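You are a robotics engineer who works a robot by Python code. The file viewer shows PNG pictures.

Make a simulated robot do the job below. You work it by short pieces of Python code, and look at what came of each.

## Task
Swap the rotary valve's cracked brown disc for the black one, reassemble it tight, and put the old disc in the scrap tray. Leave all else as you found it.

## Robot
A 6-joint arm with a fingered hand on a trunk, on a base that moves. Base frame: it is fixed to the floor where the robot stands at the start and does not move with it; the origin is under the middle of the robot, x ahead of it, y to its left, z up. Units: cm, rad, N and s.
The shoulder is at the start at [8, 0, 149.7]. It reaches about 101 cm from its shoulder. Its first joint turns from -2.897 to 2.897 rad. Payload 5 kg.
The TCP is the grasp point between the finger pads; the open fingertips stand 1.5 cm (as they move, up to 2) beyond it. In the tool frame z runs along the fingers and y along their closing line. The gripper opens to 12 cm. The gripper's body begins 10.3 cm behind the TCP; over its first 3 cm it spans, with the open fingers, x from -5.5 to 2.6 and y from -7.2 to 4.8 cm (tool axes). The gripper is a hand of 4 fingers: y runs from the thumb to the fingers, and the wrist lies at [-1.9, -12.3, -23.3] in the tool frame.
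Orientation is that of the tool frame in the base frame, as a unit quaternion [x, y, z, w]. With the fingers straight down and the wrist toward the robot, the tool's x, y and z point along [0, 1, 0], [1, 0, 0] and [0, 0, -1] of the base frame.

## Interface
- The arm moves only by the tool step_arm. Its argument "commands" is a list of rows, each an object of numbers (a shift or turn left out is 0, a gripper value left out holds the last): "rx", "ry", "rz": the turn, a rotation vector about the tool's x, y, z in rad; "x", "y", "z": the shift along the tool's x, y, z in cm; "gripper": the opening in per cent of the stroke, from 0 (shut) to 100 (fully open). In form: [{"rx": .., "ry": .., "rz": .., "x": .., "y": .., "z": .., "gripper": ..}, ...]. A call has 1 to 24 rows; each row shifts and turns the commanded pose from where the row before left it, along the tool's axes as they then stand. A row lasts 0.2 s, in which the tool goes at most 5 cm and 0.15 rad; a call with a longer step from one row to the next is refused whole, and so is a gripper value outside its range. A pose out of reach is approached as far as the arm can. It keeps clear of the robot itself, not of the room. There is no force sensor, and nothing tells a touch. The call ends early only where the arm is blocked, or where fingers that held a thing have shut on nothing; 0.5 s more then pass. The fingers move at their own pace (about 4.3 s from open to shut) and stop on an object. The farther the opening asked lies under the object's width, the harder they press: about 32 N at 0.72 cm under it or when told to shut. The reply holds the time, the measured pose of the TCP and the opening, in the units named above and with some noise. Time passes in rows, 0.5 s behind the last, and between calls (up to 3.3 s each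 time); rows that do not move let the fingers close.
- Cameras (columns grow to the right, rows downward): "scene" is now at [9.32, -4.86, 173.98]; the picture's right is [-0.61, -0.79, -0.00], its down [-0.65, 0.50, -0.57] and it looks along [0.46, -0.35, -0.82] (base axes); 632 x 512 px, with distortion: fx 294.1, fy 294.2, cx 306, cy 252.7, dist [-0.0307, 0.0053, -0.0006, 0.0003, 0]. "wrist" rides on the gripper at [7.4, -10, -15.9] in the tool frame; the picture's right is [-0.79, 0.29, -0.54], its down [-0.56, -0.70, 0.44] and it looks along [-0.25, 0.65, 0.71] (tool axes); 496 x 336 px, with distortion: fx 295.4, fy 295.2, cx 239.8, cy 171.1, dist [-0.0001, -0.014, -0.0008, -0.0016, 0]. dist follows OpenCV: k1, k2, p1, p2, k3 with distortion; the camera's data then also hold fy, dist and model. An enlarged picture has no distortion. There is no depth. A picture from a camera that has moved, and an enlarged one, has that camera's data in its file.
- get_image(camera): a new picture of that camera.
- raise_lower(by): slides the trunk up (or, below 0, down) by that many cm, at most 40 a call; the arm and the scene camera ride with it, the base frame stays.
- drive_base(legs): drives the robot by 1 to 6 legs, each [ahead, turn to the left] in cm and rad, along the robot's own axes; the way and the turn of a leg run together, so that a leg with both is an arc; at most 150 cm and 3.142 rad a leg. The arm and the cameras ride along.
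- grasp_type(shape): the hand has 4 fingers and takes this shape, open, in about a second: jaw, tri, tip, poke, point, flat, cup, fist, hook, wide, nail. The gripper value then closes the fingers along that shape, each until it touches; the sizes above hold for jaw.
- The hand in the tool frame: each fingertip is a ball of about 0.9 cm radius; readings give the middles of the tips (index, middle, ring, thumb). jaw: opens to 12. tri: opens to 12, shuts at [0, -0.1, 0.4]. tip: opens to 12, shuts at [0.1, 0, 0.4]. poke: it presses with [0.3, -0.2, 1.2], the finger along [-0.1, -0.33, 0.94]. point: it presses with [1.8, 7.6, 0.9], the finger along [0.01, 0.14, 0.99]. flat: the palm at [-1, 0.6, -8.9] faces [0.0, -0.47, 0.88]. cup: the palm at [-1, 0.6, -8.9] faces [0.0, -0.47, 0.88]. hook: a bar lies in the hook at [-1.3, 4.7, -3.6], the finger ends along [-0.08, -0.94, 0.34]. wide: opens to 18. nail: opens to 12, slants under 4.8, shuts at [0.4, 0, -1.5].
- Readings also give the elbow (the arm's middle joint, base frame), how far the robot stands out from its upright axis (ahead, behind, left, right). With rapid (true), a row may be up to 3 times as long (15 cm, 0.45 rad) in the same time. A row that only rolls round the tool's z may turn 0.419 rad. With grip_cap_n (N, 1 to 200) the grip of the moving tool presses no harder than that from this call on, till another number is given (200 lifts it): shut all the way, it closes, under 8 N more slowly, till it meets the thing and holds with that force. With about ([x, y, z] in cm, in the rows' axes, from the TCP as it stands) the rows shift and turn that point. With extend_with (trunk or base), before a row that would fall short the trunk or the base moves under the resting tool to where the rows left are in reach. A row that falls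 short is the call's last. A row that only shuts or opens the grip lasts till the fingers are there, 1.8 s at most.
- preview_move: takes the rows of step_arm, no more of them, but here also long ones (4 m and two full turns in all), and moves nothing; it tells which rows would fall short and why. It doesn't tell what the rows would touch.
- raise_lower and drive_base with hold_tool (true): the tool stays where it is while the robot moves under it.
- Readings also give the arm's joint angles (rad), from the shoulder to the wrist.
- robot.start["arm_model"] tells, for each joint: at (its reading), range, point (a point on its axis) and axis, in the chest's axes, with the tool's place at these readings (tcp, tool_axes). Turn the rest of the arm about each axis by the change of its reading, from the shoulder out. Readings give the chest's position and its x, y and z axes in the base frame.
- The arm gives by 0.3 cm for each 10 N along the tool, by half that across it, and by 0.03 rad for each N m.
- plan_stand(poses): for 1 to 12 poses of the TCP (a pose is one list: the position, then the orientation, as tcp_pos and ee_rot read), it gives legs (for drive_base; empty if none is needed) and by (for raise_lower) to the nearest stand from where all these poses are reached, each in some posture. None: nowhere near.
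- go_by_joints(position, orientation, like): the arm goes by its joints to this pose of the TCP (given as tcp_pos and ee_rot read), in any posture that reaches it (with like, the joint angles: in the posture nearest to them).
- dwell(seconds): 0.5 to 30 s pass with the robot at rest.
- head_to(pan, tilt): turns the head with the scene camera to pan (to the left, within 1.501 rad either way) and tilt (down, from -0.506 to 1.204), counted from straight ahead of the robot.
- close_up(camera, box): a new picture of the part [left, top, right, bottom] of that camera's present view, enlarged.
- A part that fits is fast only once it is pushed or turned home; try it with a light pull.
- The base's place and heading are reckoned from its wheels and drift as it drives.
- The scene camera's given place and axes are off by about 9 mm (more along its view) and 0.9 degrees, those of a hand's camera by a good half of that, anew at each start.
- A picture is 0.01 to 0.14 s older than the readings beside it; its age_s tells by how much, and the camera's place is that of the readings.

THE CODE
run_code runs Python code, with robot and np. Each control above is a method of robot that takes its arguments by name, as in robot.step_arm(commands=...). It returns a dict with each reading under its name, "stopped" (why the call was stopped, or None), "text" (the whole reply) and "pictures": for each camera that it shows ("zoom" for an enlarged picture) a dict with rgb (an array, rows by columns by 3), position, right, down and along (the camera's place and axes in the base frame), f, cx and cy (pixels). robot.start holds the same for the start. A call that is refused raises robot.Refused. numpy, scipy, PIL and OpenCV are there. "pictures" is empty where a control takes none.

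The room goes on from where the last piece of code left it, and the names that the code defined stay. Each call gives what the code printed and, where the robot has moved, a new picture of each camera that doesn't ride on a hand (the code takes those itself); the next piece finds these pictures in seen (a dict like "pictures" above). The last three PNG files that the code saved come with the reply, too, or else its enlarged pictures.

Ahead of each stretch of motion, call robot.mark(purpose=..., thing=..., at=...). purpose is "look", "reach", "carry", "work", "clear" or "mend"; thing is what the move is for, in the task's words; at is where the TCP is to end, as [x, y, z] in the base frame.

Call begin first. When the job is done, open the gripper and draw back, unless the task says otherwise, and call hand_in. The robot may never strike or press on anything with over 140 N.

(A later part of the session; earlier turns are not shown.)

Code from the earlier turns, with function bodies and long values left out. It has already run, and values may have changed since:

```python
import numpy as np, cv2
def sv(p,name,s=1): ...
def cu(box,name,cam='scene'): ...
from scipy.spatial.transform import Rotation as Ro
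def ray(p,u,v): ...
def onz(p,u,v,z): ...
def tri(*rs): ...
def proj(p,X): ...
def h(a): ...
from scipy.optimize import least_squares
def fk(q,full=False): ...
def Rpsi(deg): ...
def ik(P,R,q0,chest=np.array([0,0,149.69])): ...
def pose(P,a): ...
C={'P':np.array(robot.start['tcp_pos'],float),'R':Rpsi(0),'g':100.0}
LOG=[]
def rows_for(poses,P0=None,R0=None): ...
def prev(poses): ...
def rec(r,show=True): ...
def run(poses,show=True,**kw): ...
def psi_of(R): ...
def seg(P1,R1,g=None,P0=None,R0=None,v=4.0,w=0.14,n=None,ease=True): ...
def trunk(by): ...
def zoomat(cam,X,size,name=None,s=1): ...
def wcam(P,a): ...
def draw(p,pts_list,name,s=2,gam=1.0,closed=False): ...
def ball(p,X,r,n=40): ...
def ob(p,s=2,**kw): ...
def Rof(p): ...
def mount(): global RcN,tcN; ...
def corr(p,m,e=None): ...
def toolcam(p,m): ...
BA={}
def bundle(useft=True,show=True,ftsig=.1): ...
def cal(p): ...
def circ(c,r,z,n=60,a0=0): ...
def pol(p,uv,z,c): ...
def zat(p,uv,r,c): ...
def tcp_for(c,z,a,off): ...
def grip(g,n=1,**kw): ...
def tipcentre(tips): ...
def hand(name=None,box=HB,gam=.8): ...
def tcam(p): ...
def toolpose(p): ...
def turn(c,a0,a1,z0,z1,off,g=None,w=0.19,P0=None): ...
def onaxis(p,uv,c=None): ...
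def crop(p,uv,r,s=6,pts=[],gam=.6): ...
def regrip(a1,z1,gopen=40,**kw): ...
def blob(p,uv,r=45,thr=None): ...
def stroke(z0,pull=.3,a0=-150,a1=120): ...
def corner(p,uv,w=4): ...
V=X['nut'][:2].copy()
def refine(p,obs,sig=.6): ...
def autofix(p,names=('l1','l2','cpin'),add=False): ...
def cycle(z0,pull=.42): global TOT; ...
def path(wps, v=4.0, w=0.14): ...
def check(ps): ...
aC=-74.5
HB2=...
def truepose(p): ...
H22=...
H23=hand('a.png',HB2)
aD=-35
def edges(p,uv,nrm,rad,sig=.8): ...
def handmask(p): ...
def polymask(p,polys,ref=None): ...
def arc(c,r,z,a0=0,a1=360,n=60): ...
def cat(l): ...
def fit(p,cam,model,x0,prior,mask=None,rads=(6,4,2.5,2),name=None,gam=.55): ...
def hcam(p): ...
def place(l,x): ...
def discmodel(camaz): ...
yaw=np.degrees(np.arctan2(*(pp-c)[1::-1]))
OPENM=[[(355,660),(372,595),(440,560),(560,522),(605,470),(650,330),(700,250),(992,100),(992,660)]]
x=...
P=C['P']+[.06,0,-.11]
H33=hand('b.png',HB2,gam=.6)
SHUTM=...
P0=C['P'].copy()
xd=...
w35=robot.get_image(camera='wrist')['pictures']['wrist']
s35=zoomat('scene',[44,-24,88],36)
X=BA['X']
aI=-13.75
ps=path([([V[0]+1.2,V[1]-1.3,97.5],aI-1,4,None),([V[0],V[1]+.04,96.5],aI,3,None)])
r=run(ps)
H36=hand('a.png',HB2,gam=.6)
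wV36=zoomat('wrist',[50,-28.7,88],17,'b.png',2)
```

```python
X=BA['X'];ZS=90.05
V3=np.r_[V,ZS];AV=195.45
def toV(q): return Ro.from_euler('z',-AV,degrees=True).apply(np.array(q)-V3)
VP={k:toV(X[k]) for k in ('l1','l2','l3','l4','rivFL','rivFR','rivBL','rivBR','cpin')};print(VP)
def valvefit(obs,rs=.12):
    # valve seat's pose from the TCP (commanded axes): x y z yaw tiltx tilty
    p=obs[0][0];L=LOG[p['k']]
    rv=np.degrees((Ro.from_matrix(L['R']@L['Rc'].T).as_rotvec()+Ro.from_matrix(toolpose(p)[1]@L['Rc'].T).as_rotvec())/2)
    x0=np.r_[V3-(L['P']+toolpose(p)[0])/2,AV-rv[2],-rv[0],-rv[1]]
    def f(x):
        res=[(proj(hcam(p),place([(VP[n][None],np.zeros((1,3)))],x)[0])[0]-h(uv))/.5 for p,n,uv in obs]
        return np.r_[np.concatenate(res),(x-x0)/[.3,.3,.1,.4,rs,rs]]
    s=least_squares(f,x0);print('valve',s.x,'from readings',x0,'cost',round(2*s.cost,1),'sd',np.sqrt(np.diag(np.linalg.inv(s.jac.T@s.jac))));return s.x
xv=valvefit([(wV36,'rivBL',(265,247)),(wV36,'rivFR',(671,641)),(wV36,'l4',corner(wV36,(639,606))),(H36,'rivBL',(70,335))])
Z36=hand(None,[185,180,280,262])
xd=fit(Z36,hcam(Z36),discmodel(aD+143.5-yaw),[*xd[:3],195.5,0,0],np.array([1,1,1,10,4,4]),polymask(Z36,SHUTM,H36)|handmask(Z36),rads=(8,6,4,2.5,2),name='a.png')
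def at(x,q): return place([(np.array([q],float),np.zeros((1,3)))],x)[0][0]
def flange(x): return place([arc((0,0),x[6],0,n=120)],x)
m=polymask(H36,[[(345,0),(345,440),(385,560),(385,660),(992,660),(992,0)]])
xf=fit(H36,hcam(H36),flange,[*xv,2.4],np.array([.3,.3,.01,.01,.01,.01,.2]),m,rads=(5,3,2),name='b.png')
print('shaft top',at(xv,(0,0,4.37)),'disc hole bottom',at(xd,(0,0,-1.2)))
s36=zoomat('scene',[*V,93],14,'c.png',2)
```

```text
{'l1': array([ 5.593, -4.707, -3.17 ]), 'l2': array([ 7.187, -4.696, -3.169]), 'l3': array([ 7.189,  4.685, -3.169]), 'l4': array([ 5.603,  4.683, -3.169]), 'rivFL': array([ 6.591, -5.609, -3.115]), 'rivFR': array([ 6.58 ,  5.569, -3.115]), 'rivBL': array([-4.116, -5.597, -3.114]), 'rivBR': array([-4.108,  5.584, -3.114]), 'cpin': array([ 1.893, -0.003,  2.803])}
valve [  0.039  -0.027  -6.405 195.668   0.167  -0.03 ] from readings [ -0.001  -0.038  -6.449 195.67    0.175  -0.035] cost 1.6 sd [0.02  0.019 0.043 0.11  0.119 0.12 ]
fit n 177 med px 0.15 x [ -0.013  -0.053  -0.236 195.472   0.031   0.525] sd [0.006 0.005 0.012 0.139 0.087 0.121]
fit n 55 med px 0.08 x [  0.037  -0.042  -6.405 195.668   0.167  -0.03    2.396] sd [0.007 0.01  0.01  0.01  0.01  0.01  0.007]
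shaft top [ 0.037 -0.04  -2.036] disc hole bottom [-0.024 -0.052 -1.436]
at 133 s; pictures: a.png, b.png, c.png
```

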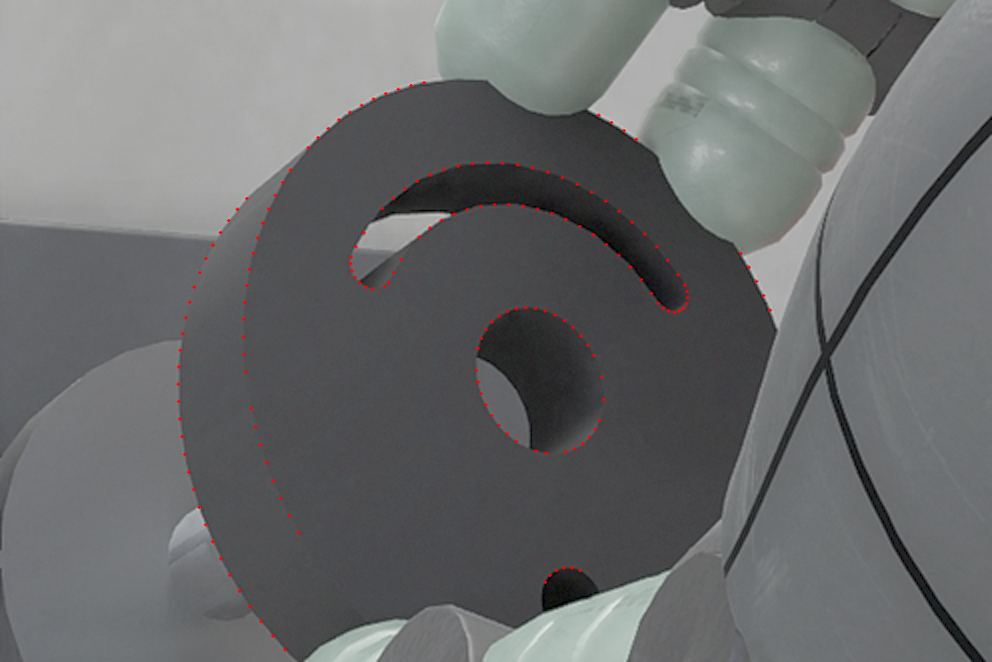

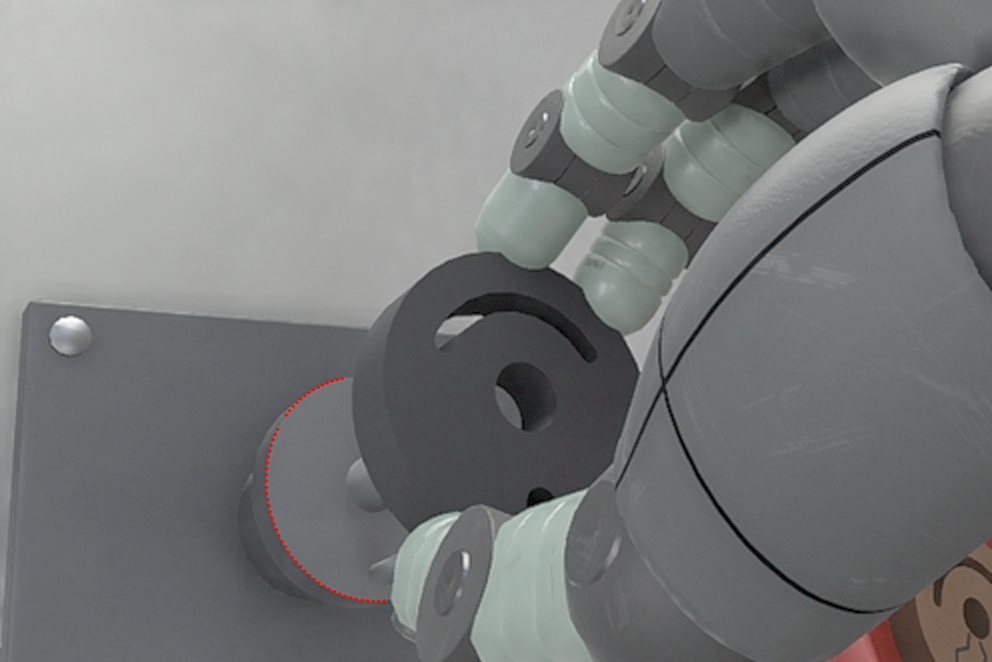

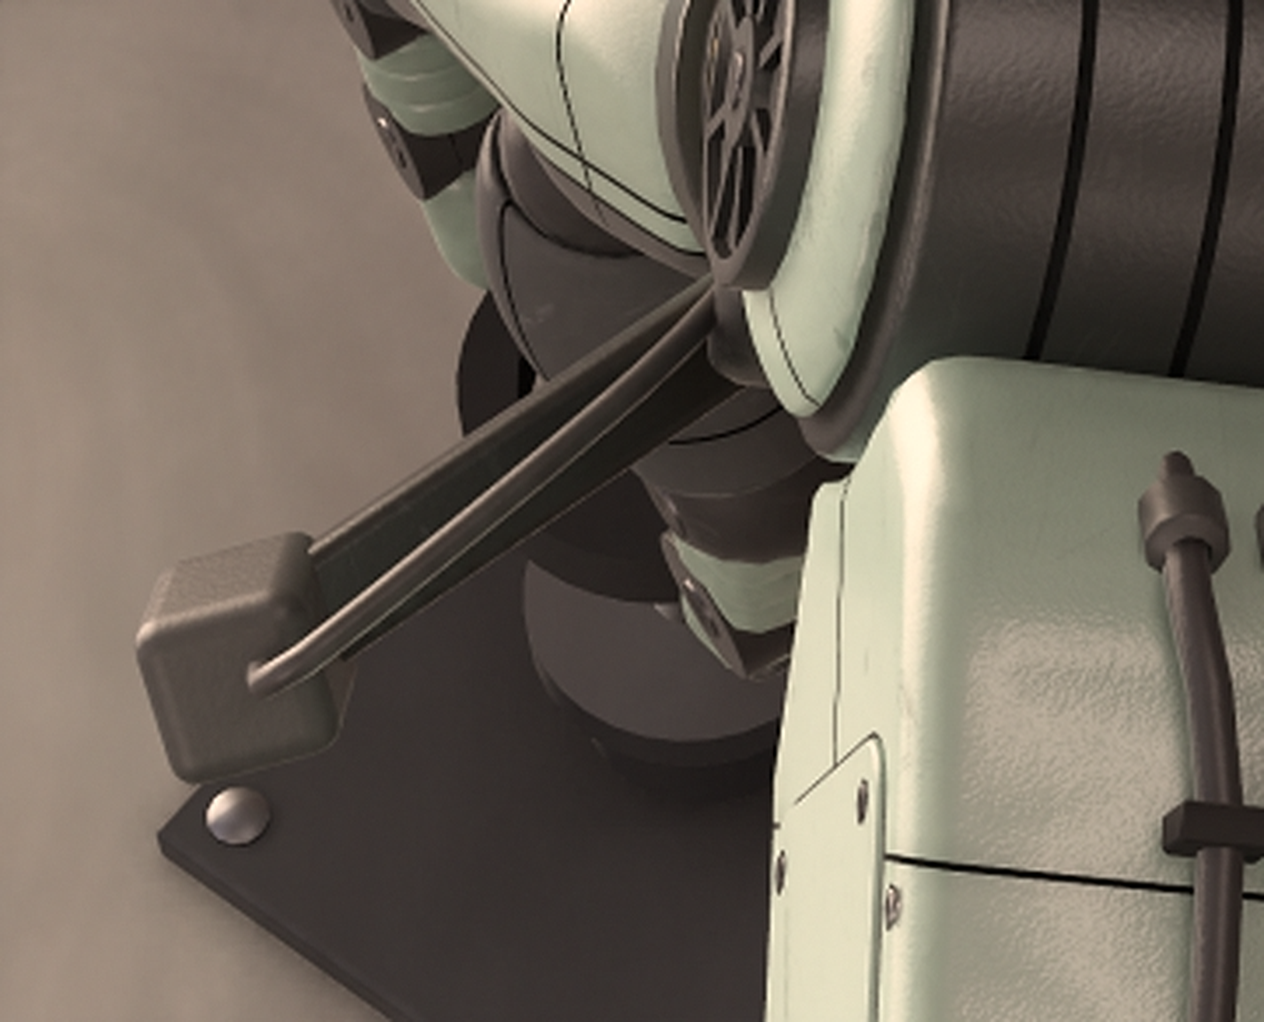

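```python
aI+=.2
r=run(path([(C['P']+[.06,.015,-1.5],aI,4,None)]))
H37=hand('b.png',HB2,gam=.6);wV37=zoomat('wrist',[50,-28.7,88],17,'c.png',2);Z37=hand(None,[185,180,280,262])
xd=fit(Z37,hcam(Z37),discmodel(aD+143.5-yaw),[*xd[:3],195.5,0,0],np.array([1,1,1,10,4,4]),polymask(Z37,SHUTM,H36)|handmask(Z37),rads=(8,6,4,2.5,2),name='a.png')
```

```text
rows [4] 4
t 133.9 stop None P [ 51.94 -28.17  95.07] err [ 0.164 -0.069  0.07 ] rot err deg [-0.142  0.18  -0.419] open 4.81
  tips [[1.15, 3.27, 0.48], [-1.16, 3.19, 0.4], [-3.29, -0.59, -7.76], [-0.03, -3.55, 0.32]] chest [-0.09, -0.01, 155.69]
fit n 178 med px 0.15 x [ -0.012  -0.054  -0.238 195.676   0.003   0.557] sd [0.006 0.005 0.012 0.138 0.088 0.124]
at 134 s; pictures: scene, b.png, c.png, a.png
```

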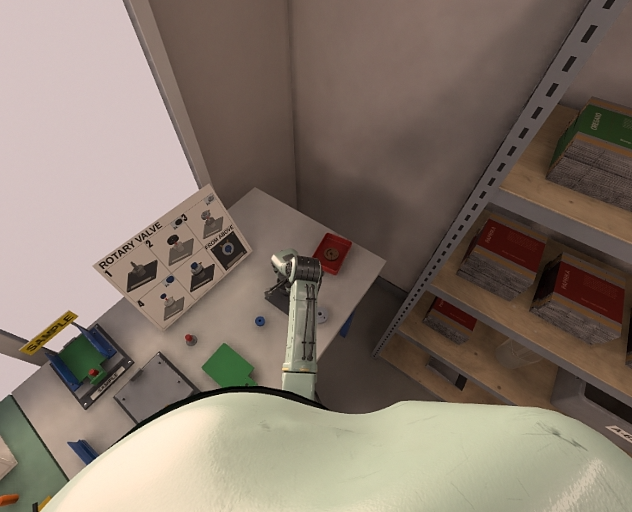

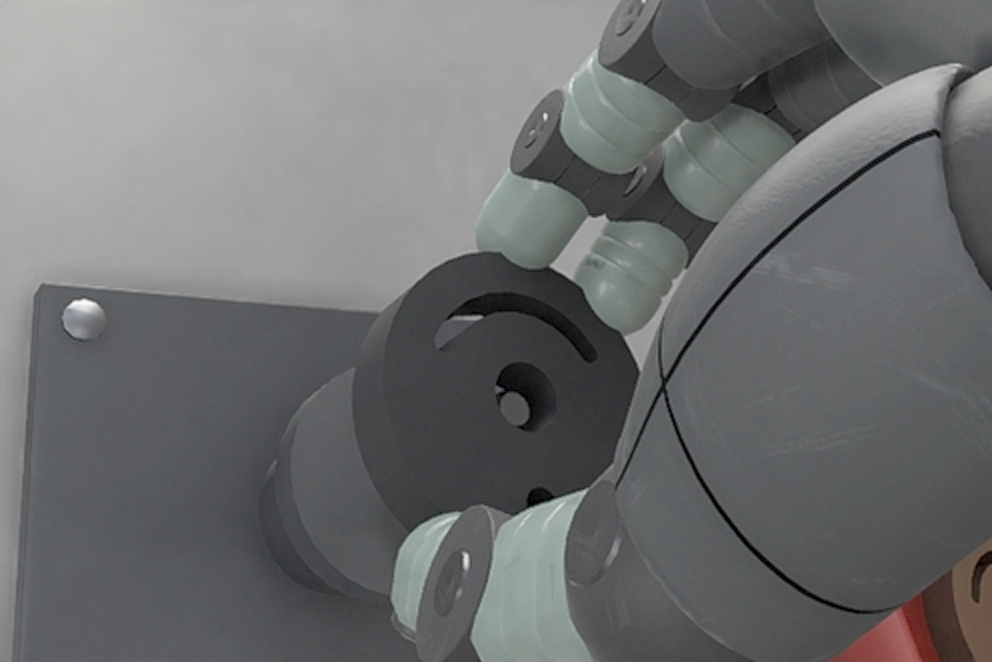

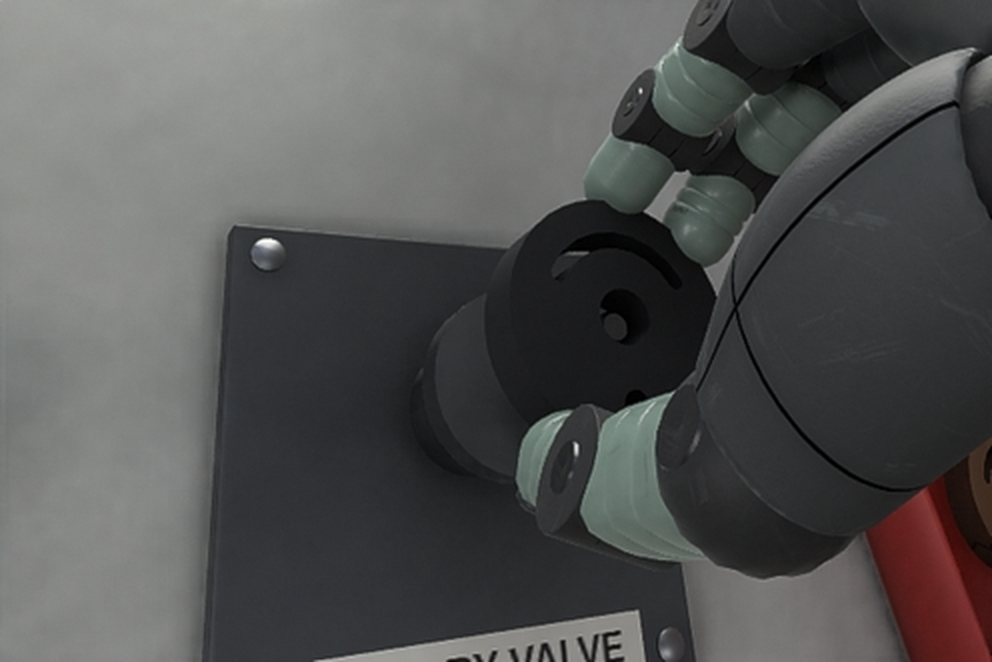

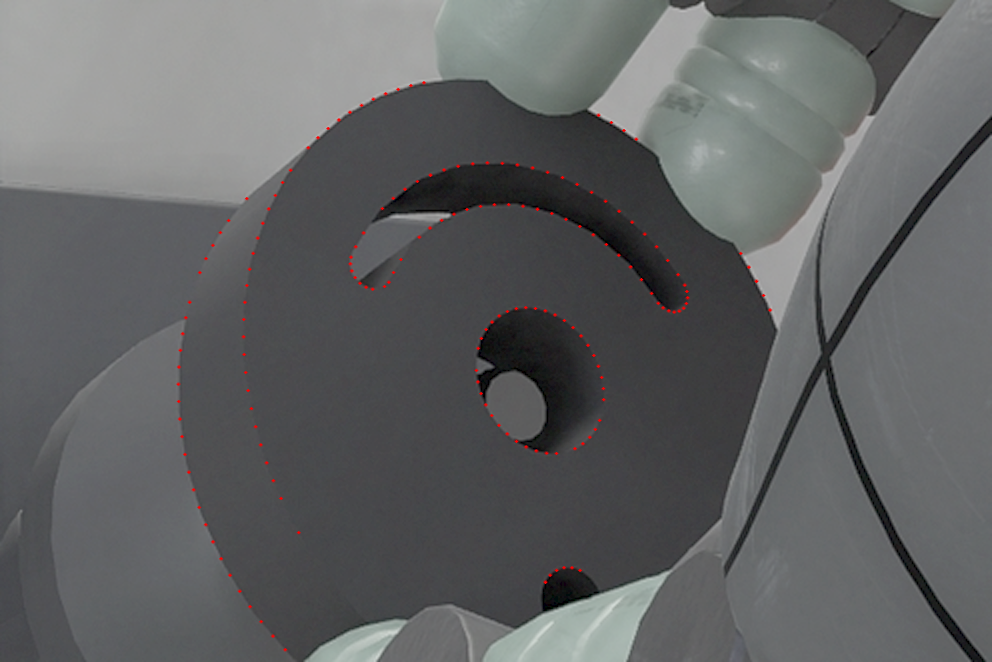

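```python
VP['top']=np.array([0,0,4.37])
xv=valvefit([(wV37,'rivBL',(267,254)),(wV37,'rivFR',(670,644)),(wV37,'l4',corner(wV37,(639,610))),(H37,'rivBL',(84,319)),(Z37,'top',(516,405.5))])
print('shoulder',at(xv,(0,0,3.25)),'disc hole bottom',at(xd,(0,0,-1.2)),'top ray',onz(hcam(Z37),*h((516,405.5)),xv[2]+4.37))
```

```text
valve [ -0.125  -0.031  -4.986 196.04    0.296  -0.083] from readings [ -0.193  -0.007  -5.011 195.913   0.184  -0.119] cost 3.7 sd [0.015 0.017 0.034 0.102 0.084 0.09 ]
shoulder [-0.13  -0.047 -1.736] disc hole bottom [-0.023 -0.054 -1.438] top ray [-0.128 -0.058 -0.616]
at 134 s; pictures: none, as the robot has not moved
```

```python
aI+=.3
def discstate(show=True):
    global xd,xv
    Hh=hand('b.png',HB2,gam=.6);Z=hand(None,[185,180,280,262])
    xd=fit(Z,hcam(Z),discmodel(aD+143.5-yaw),[*xd[:3],xd[3],0,0],np.array([1,1,1,10,4,4]),polymask(Z,SHUTM+[[(500,375),(640,290),(670,350),(545,425)]],H36)|handmask(Z),rads=(8,6,4,2.5,2),name='a.png')
    return Hh,Z
P0=C['P'].copy()
r=run(path([(P0+[-.1,0,-.15],aI,2,None),(P0+[-.1,0,-1.0],aI,3,None)]))
H38,Z38=discstate()
```

```text
rows [2, 3] 5
t 135.4 stop None P [ 51.79 -28.1   94.04] err [0.114 0.001 0.04 ] rot err deg [-0.232  0.109 -0.236] open 4.68
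  tips [[1.16, 3.13, 0.5], [-1.16, 3.19, 0.4], [-3.29, -0.59, -7.76], [0.0, -3.54, 0.39]] chest [-0.07, -0.01, 155.69]
fit n 135 med px 0.18 x [ -0.045  -0.086  -0.262 196.737   0.637  -0.461] sd [0.008 0.006 0.015 0.175 0.116 0.147]
at 135 s; pictures: scene, b.png, a.png
```

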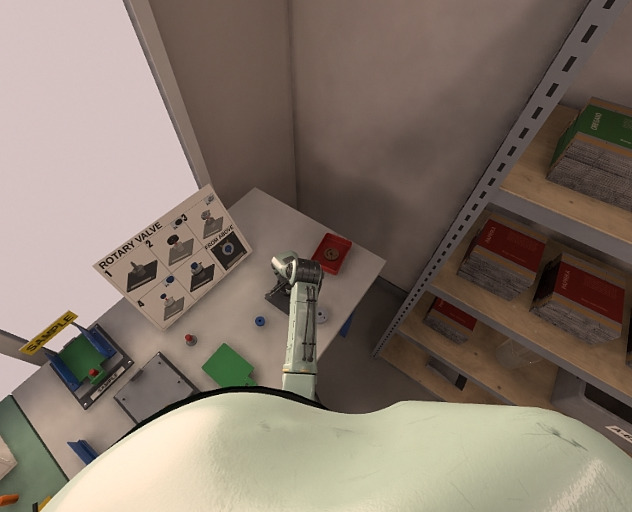

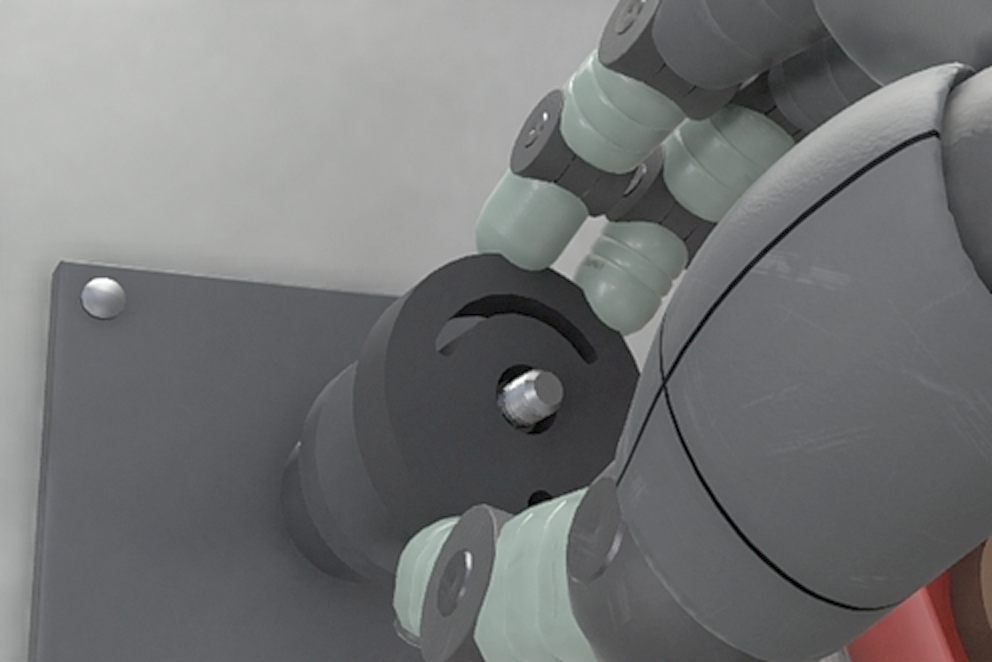

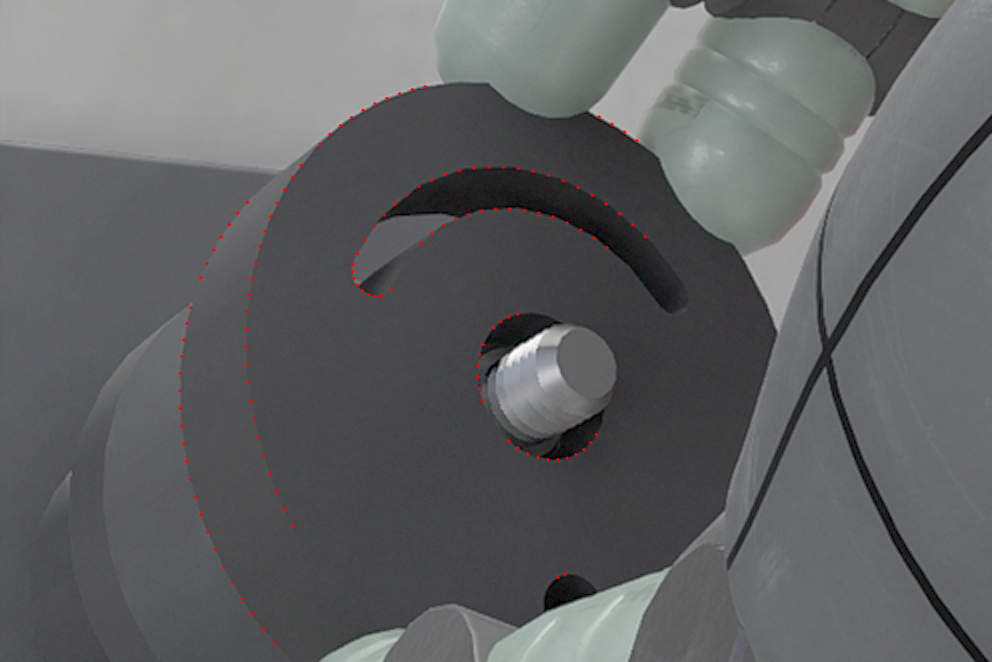

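```python
xv=valvefit([(H38,'rivBL',(103,298)),(Z38,'top',(585,362))])
aI-=.7;P0=C['P'].copy();rest=at(xd,(0,0,-1.2))[2]-xv[2];print('to go',rest)
r=run(path([(P0+[-.04,-.03,-.9],aI,4,None)]))
H39,Z39=discstate()
if abs(xd[2]+.25)<.08 and r['tcp_pos'][2]-C['P'][2]<.25 and np.hypot(xd[4],xd[5])<2:
    r=run(path([(P0+[-.04,-.03,-rest-.08],aI,5,None)]))
    H40,Z40=discstate()
```

```text
valve [ -0.017  -0.123  -4.044 195.905   0.185  -0.06 ] from readings [ -0.041  -0.082  -4.059 195.682   0.193  -0.087] cost 0.5 sd [0.032 0.027 0.052 0.23  0.113 0.113]
to go 2.5816540486640918
rows [4] 4
t 136.5 stop None P [ 51.69 -28.09  93.05] err [ 0.054  0.041 -0.05 ] rot err deg [-0.141  0.181 -0.019] open 4.65
  tips [[1.16, 3.13, 0.5], [-1.16, 3.19, 0.4], [-3.29, -0.59, -7.76], [0.0, -3.54, 0.39]] chest [-0.09, 0.0, 155.69]
fit n 136 med px 0.17 x [ -0.056  -0.062  -0.259 195.694   0.563  -0.66 ] sd [0.008 0.007 0.015 0.194 0.112 0.141]
rows [5] 5
t 137.7 stop None P [ 51.9  -28.01  91.49] err [0.264 0.121 0.152] rot err deg [-0.141  0.181 -0.019] open 4.69
  tips [[1.16, 3.13, 0.5], [-1.16, 3.19, 0.4], [-3.29, -0.59, -7.76], [0.0, -3.54, 0.39]] chest [-0.1, 0.01, 155.7]
fit n 130 med px 0.19 x [ -0.043  -0.058  -0.251 195.544   0.337  -0.354] sd [0.011 0.009 0.021 0.191 0.117 0.159]
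at 138 s; pictures: scene, b.png, a.png
```

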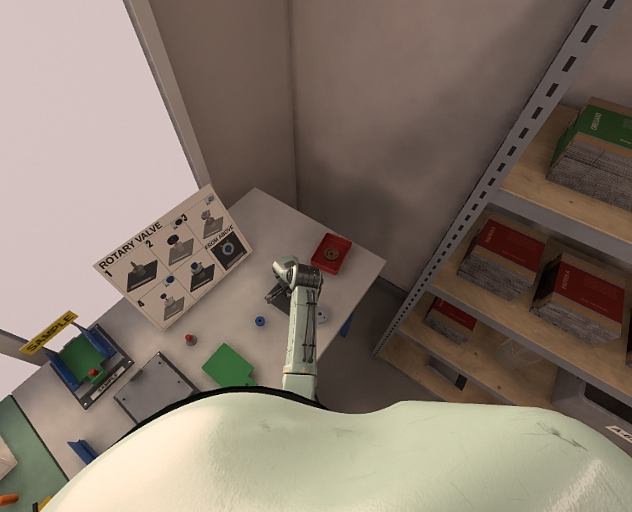

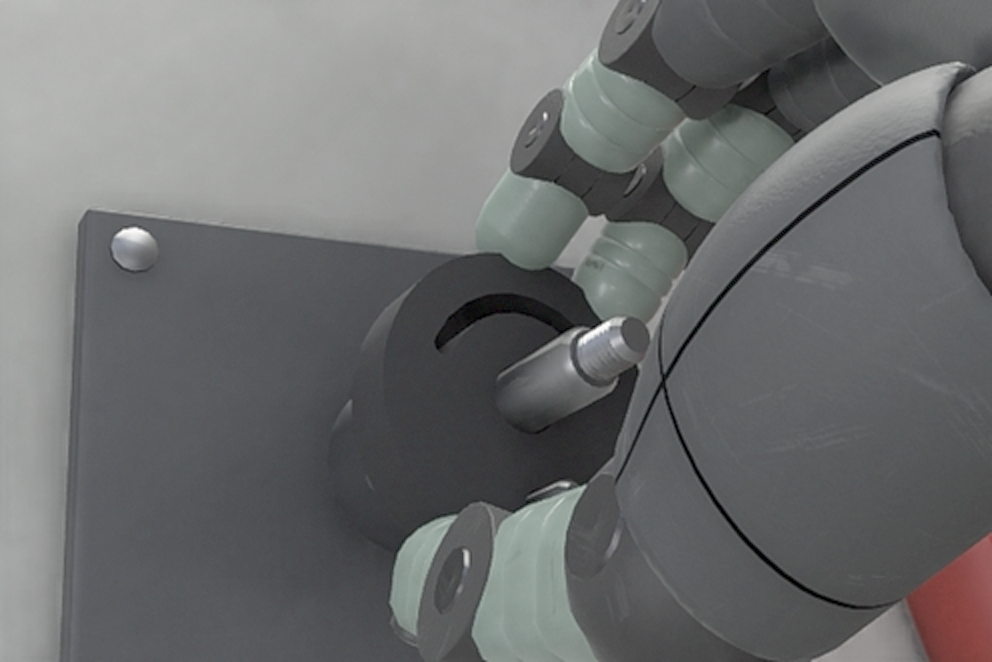

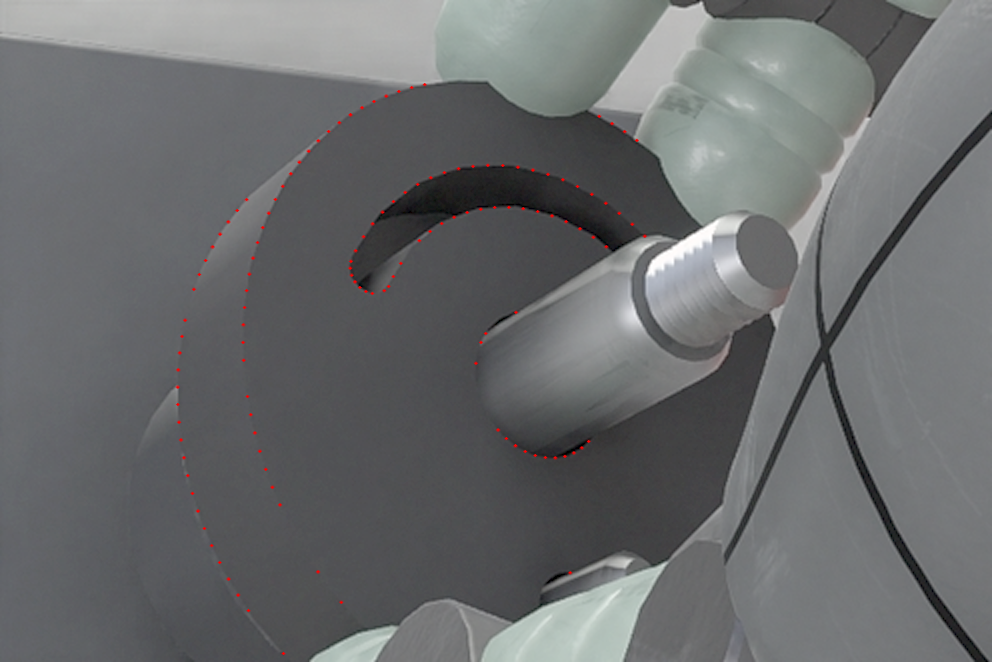

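```python
xv=valvefit([(H40,'rivBL',(134,248)),(Z40,'top',(766,252))]);print('gap',at(xd,(0,0,-1.2))[2]-xv[2])
robot.mark(purpose='clear',thing='black disc on the rotary valve',at=[*V,97])
r=grip(64);H41,Z41=discstate();sv(H41,'c.png',2)
def covermodel(camaz):
    def m(x):
        rb,zb,rh=x[6:] if len(x)>6 else SC
        return place([arc((0,0),2.795,0,n=120),arc((0,0),2.795,-1.6,camaz-70,camaz+70,46),arc((0,0),rb,zb,n=50),arc((0,0),rh,zb,n=40),arc((1.898,0),.304,0,n=24)],x)
    return m
NOZ=[[(355,195),(405,190),(450,250),(405,300),(380,280)],[(270,365),(385,360),(385,440),(270,430)]]
xc=fit(H23,hcam(H23),covermodel(aC+143.5-AV),[.06,-.06,-.09,AV,0,0,1.2,.6,.64],np.array([1,1,1,3,.4,.4,.1,.1,.1]),polymask(H23,OPENM+NOZ),rads=(6,4,2.5,2),name='a.png');SC=xc[6:].copy()
L=LOG[H23['k']];KC=(L['P']+toolpose(H23)[0]+toolpose(H22)[0]+LOG[H22['k']]['P'])/4+xc[:3];print('cover top',KC)
P0=C['P'].copy();P=tcp_for(KC,KC[2]+.03,aC,[0,.03])-[.05,.1,0]
ps=path([(P0+[0,0,4.2],aI-6,2,None),(P0+[-4,-1,6.2],aI-22,2,None),([P[0]+1,P[1]+.3,94],aC+10,4,None),([P[0],P[1],89.6],aC,2,None),(P,aC,3,None)])
if check(ps):
    robot.mark(purpose='reach',thing='grey cover of the rotary valve',at=P.tolist())
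    r=run(ps);H42=hand(None,HB2)
    xc=fit(H42,hcam(H42),covermodel(aC+143.5-AV),[*(KC-r['tcp_pos']),AV,0,0],np.array([1,1,1,3,.4,.4]),polymask(H42,OPENM+NOZ),rads=(10,6,4,2.5,2),name='a.png')
    wP42=zoomat('wrist',[*V,91.5],9,'b.png',2);sV42=zoomat('scene',[*V,91],16,'c.png',2)
```

```text
valve [ -0.044  -0.04   -1.429 195.572   0.159  -0.136] from readings [ -0.08   -0.099  -1.468 195.533   0.148  -0.136] cost 0.2 sd [0.031 0.026 0.043 0.232 0.114 0.112]
gap -0.02208780915489994
t 139.5 stop None P [ 51.86 -28.13  91.4 ] err [0.224 0.001 0.062] rot err deg [-0.141  0.181 -0.019] open 7.85
  tips [[1.23, 4.67, 0.52], [-1.2, 4.8, 0.49], [-3.29, -0.92, -6.63], [-0.03, -4.87, 0.45]] chest [-0.09, 0.0, 155.69]
fit n 146 med px 0.2 x [ -0.063  -0.072  -0.158 195.872   0.338  -0.046] sd [0.01  0.008 0.019 0.195 0.108 0.14 ]
fit n 183 med px 0.07 x [  0.038   0.041  -0.014 195.121  -0.039  -0.171   1.196   0.599   0.64 ] sd [0.004 0.013 0.019 0.278 0.128 0.141 0.003 0.007 0.003]
cover top [ 37.893 -31.736  87.686]
rows [2, 3, 4, 2, 3] 14
every row is in reach
t 142.7 stop None P [ 37.98 -31.97  87.77] err [ 0.145 -0.163  0.054] rot err deg [-0.325 -0.16   0.015] open 7.86
  tips [[1.23, 4.67, 0.52], [-1.2, 4.8, 0.49], [-3.29, -0.95, -6.53], [-0.03, -4.87, 0.45]] chest [-0.09, -0.01, 155.69]
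fit n 180 med px 0.08 x [ -0.107   0.084  -0.127 195.33    0.368   0.055] sd [0.003 0.011 0.015 0.322 0.108 0.139]
at 143 s; pictures: scene, a.png, b.png, c.png
```

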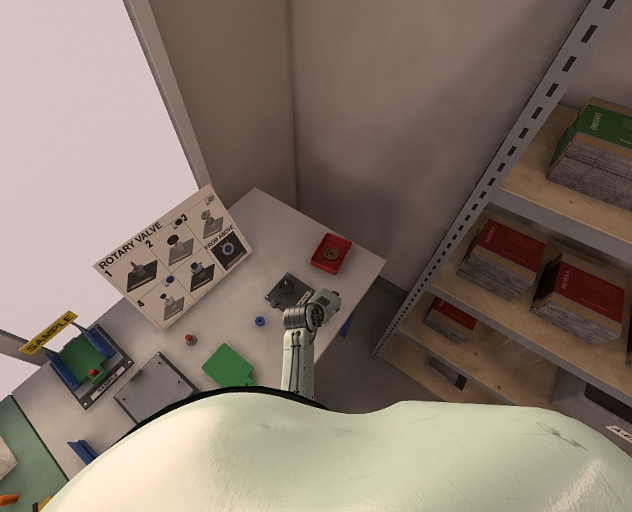

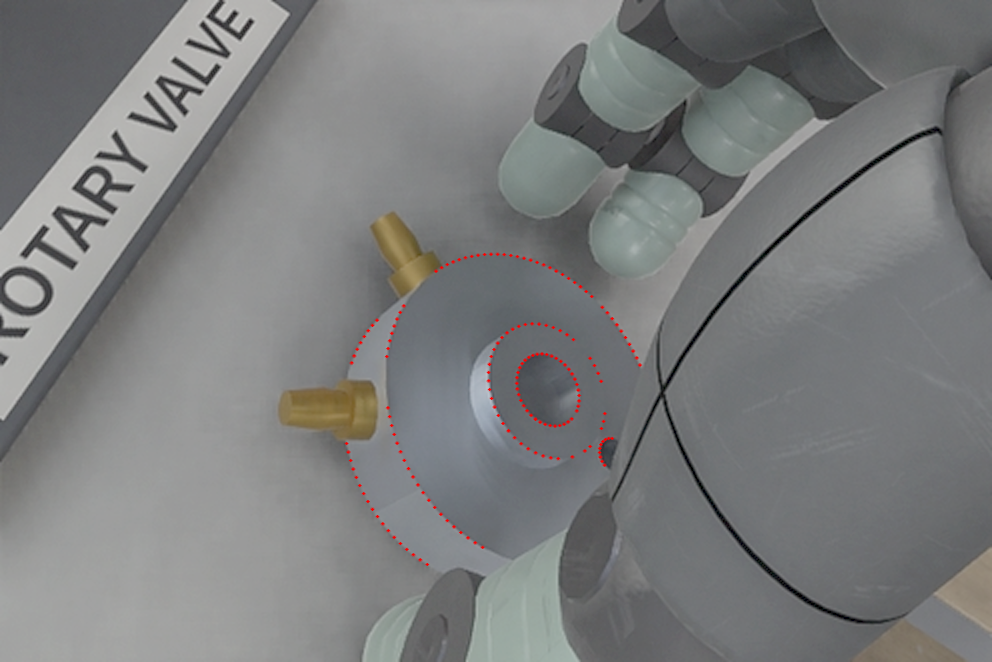

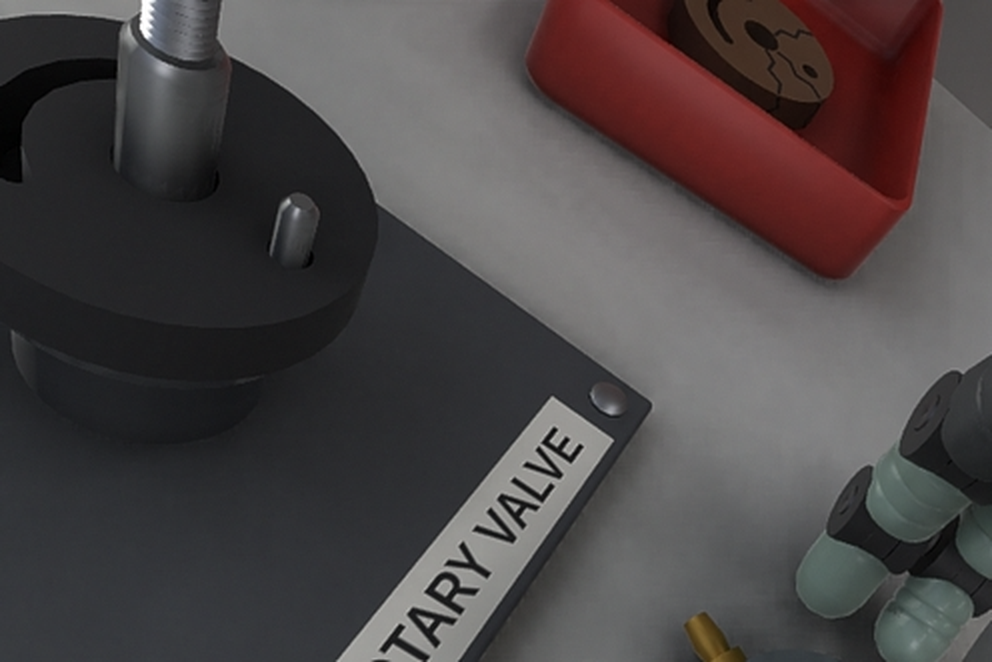

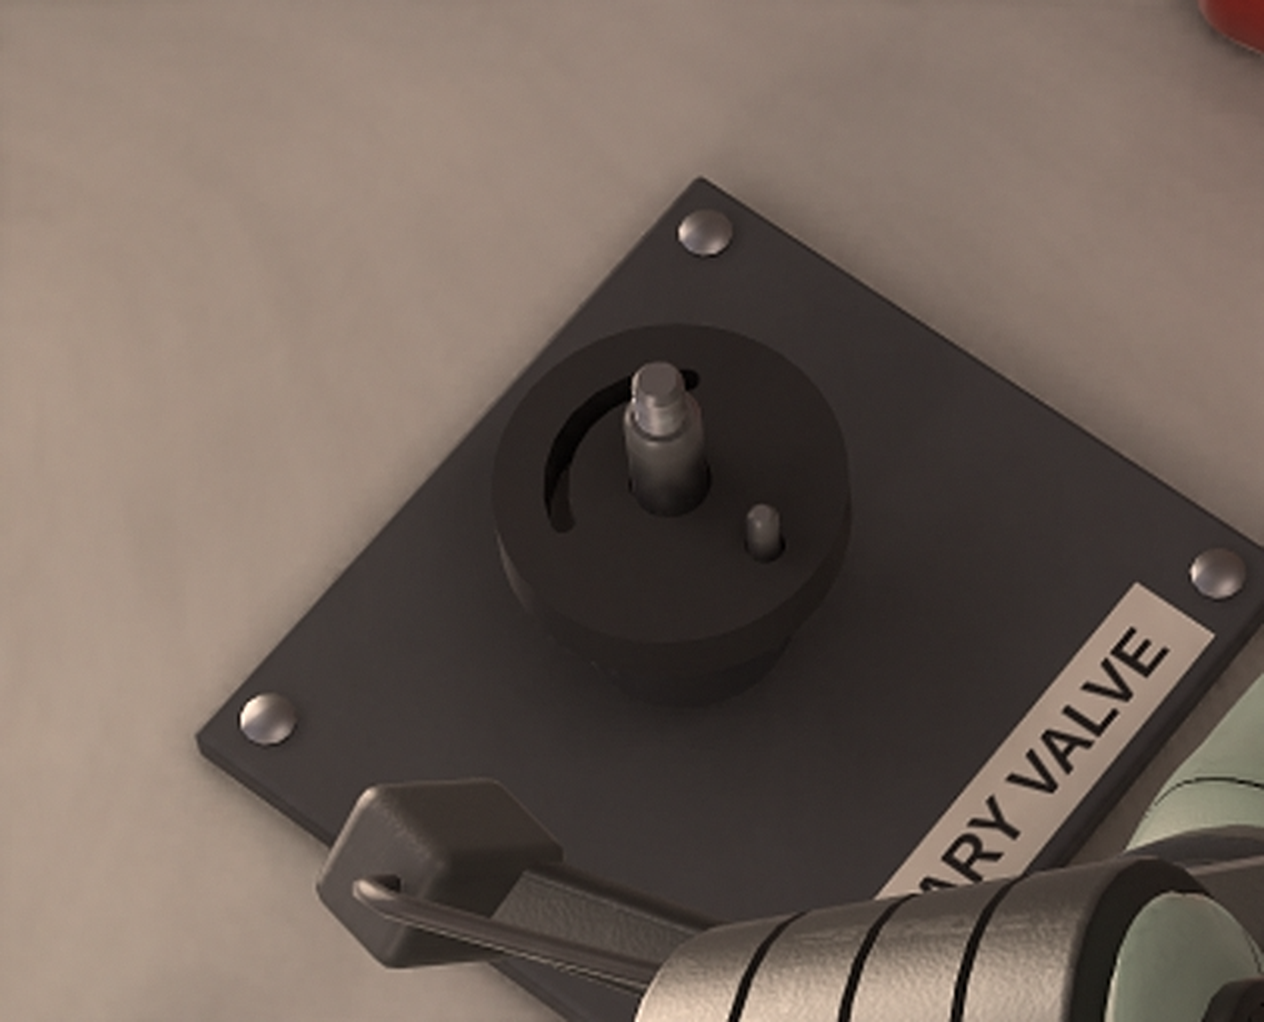

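```python
P=C['P']+[-.1,.1,-.1]
r=run([(P,C['R'],57),(P,C['R'],0),(P,C['R'],0)],grip_cap_n=15)
assert 4.2<r['opening']<5.5
P0=C['P'].copy();Pv=np.r_[V-[.12,-.08],96.55]
ps=path([(P0+[0,0,2.5],aC,2,None),([42,-30.8,96.4],aC,3,None),([49.5,-28.7,97.6],aC,3,None),(Pv,aC,4,None)])
if check(ps):
    robot.mark(purpose='carry',thing='grey cover onto the rotary valve',at=[*V,92.9])
    r=run(ps);H43=hand('b.png',HB2);wV43=zoomat('wrist',[50,-28.7,88],18,'c.png',2);Z43=hand(None,[170,175,280,265])
    xc=fit(Z43,hcam(Z43),covermodel(aC+143.5-AV),[0,0,-.03,AV,0,0],np.array([1,1,1,3,3,3]),polymask(Z43,SHUTM+NOZ,H43)|handmask(Z43),rads=(12,6,4,2.5,2),name='a.png')
```

```text
t 145.0 stop None P [ 37.81 -31.69  87.67] err [0.075 0.017 0.054] rot err deg [-0.439 -0.175  0.015] open 4.6
  tips [[1.23, 3.08, 0.55], [-1.03, 3.04, 0.51], [-3.29, -0.8, -7.3], [-0.04, -3.72, 0.36]] chest [-0.09, -0.01, 155.69]
rows [2, 3, 3, 4] 12
every row is in reach
t 147.8 stop None P [ 51.52 -28.14  96.67] err [-0.076 -0.064  0.12 ] rot err deg [-0.341 -0.046  0.015] open 4.59
  tips [[1.22, 3.05, 0.53], [-1.03, 3.04, 0.51], [-3.39, -0.49, -7.86], [-0.04, -3.72, 0.36]] chest [-0.1, 0.0, 155.69]
fit n 138 med px 0.11 x [ -0.02    0.159  -0.015 196.005   0.754   0.857] sd [0.002 0.006 0.009 0.16  0.087 0.095]
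at 148 s; pictures: scene, b.png, c.png, a.png
```

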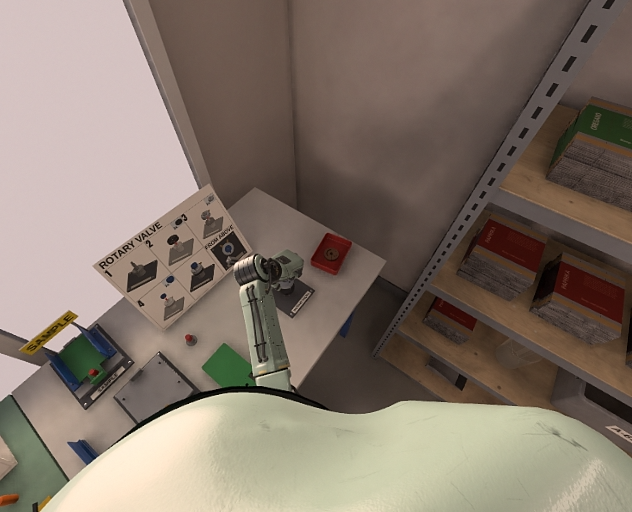

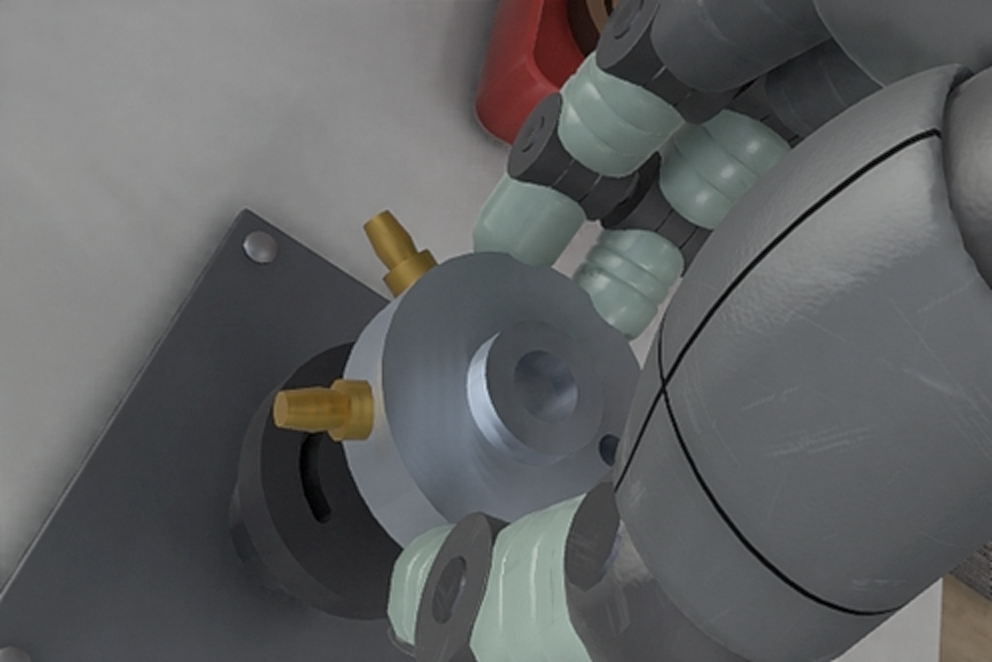

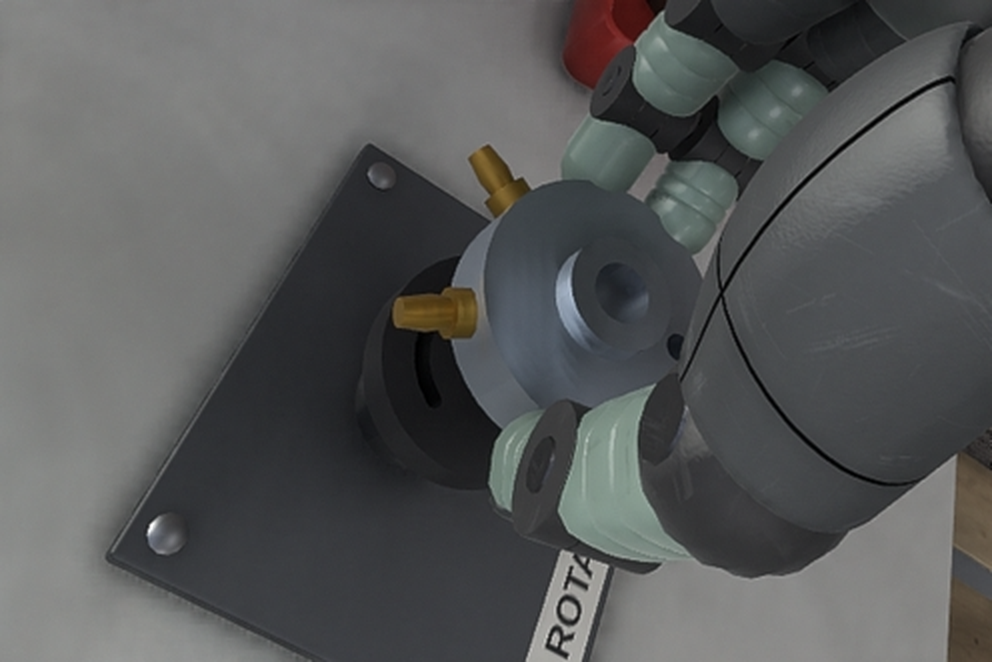

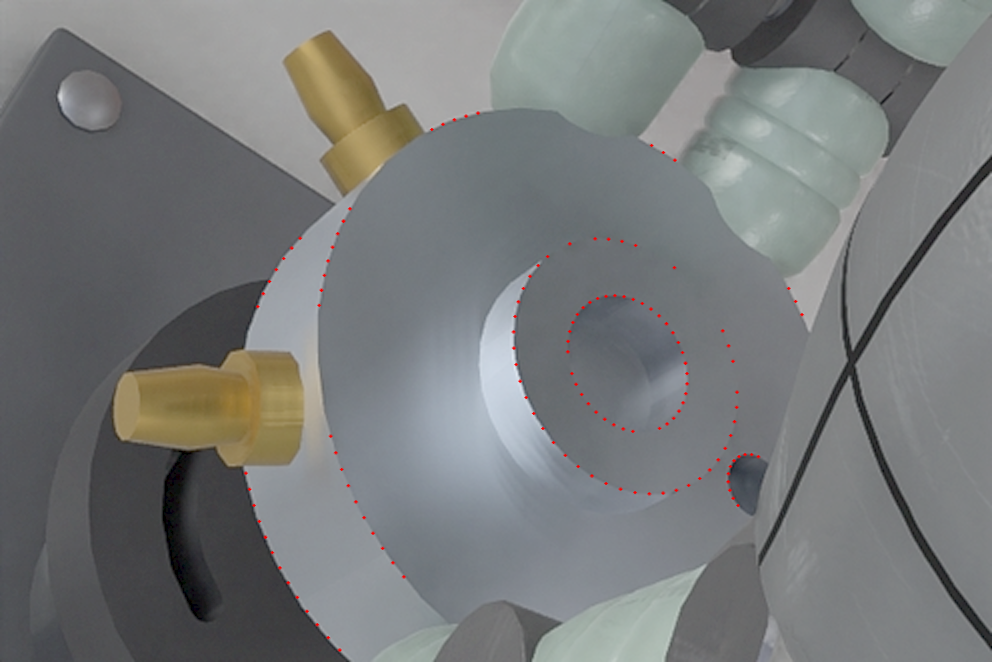

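```python
xv=valvefit([(wV43,'rivBL',(167,533)),(wV43,'rivBR',(381,176)),(H43,'rivBR',(260,246)),(Z43,'rivBR',(90,100))])
m=polymask(H43,[[(335,0),(335,480),(385,560),(385,660),(992,660),(992,0)]]+NOZ)
xf=fit(H43,hcam(H43),discmodel(aC+143.5-AV),[*at(xv,(0,0,1.2)),*xv[3:]],np.array([.3,.3,.03,2,.05,.05]),m,rads=(5,3,2),name='a.png');print('expected',at(xv,(0,0,1.2)))
print('shoulder',at(xv,(0,0,3.25)),'cover hole bottom',at(xc,(0,0,-1.6)))
s43=zoomat('scene',[*V,93],14,'c.png',2)
```

```text
valve [  0.146  -0.018  -6.574 195.482   0.339   0.054] from readings [  0.178  -0.094  -6.583 195.485   0.341   0.056] cost 2.9 sd [0.013 0.028 0.051 0.124 0.118 0.119]
fit n 107 med px 0.08 x [  0.123  -0.015  -5.371 195.551   0.348   0.051] sd [0.005 0.011 0.025 0.362 0.049 0.049]
expected [ 0.147 -0.025 -5.374]
shoulder [ 0.149 -0.037 -3.324] cover hole bottom [-0.044  0.18  -1.615]
at 148 s; pictures: a.png, c.png
```

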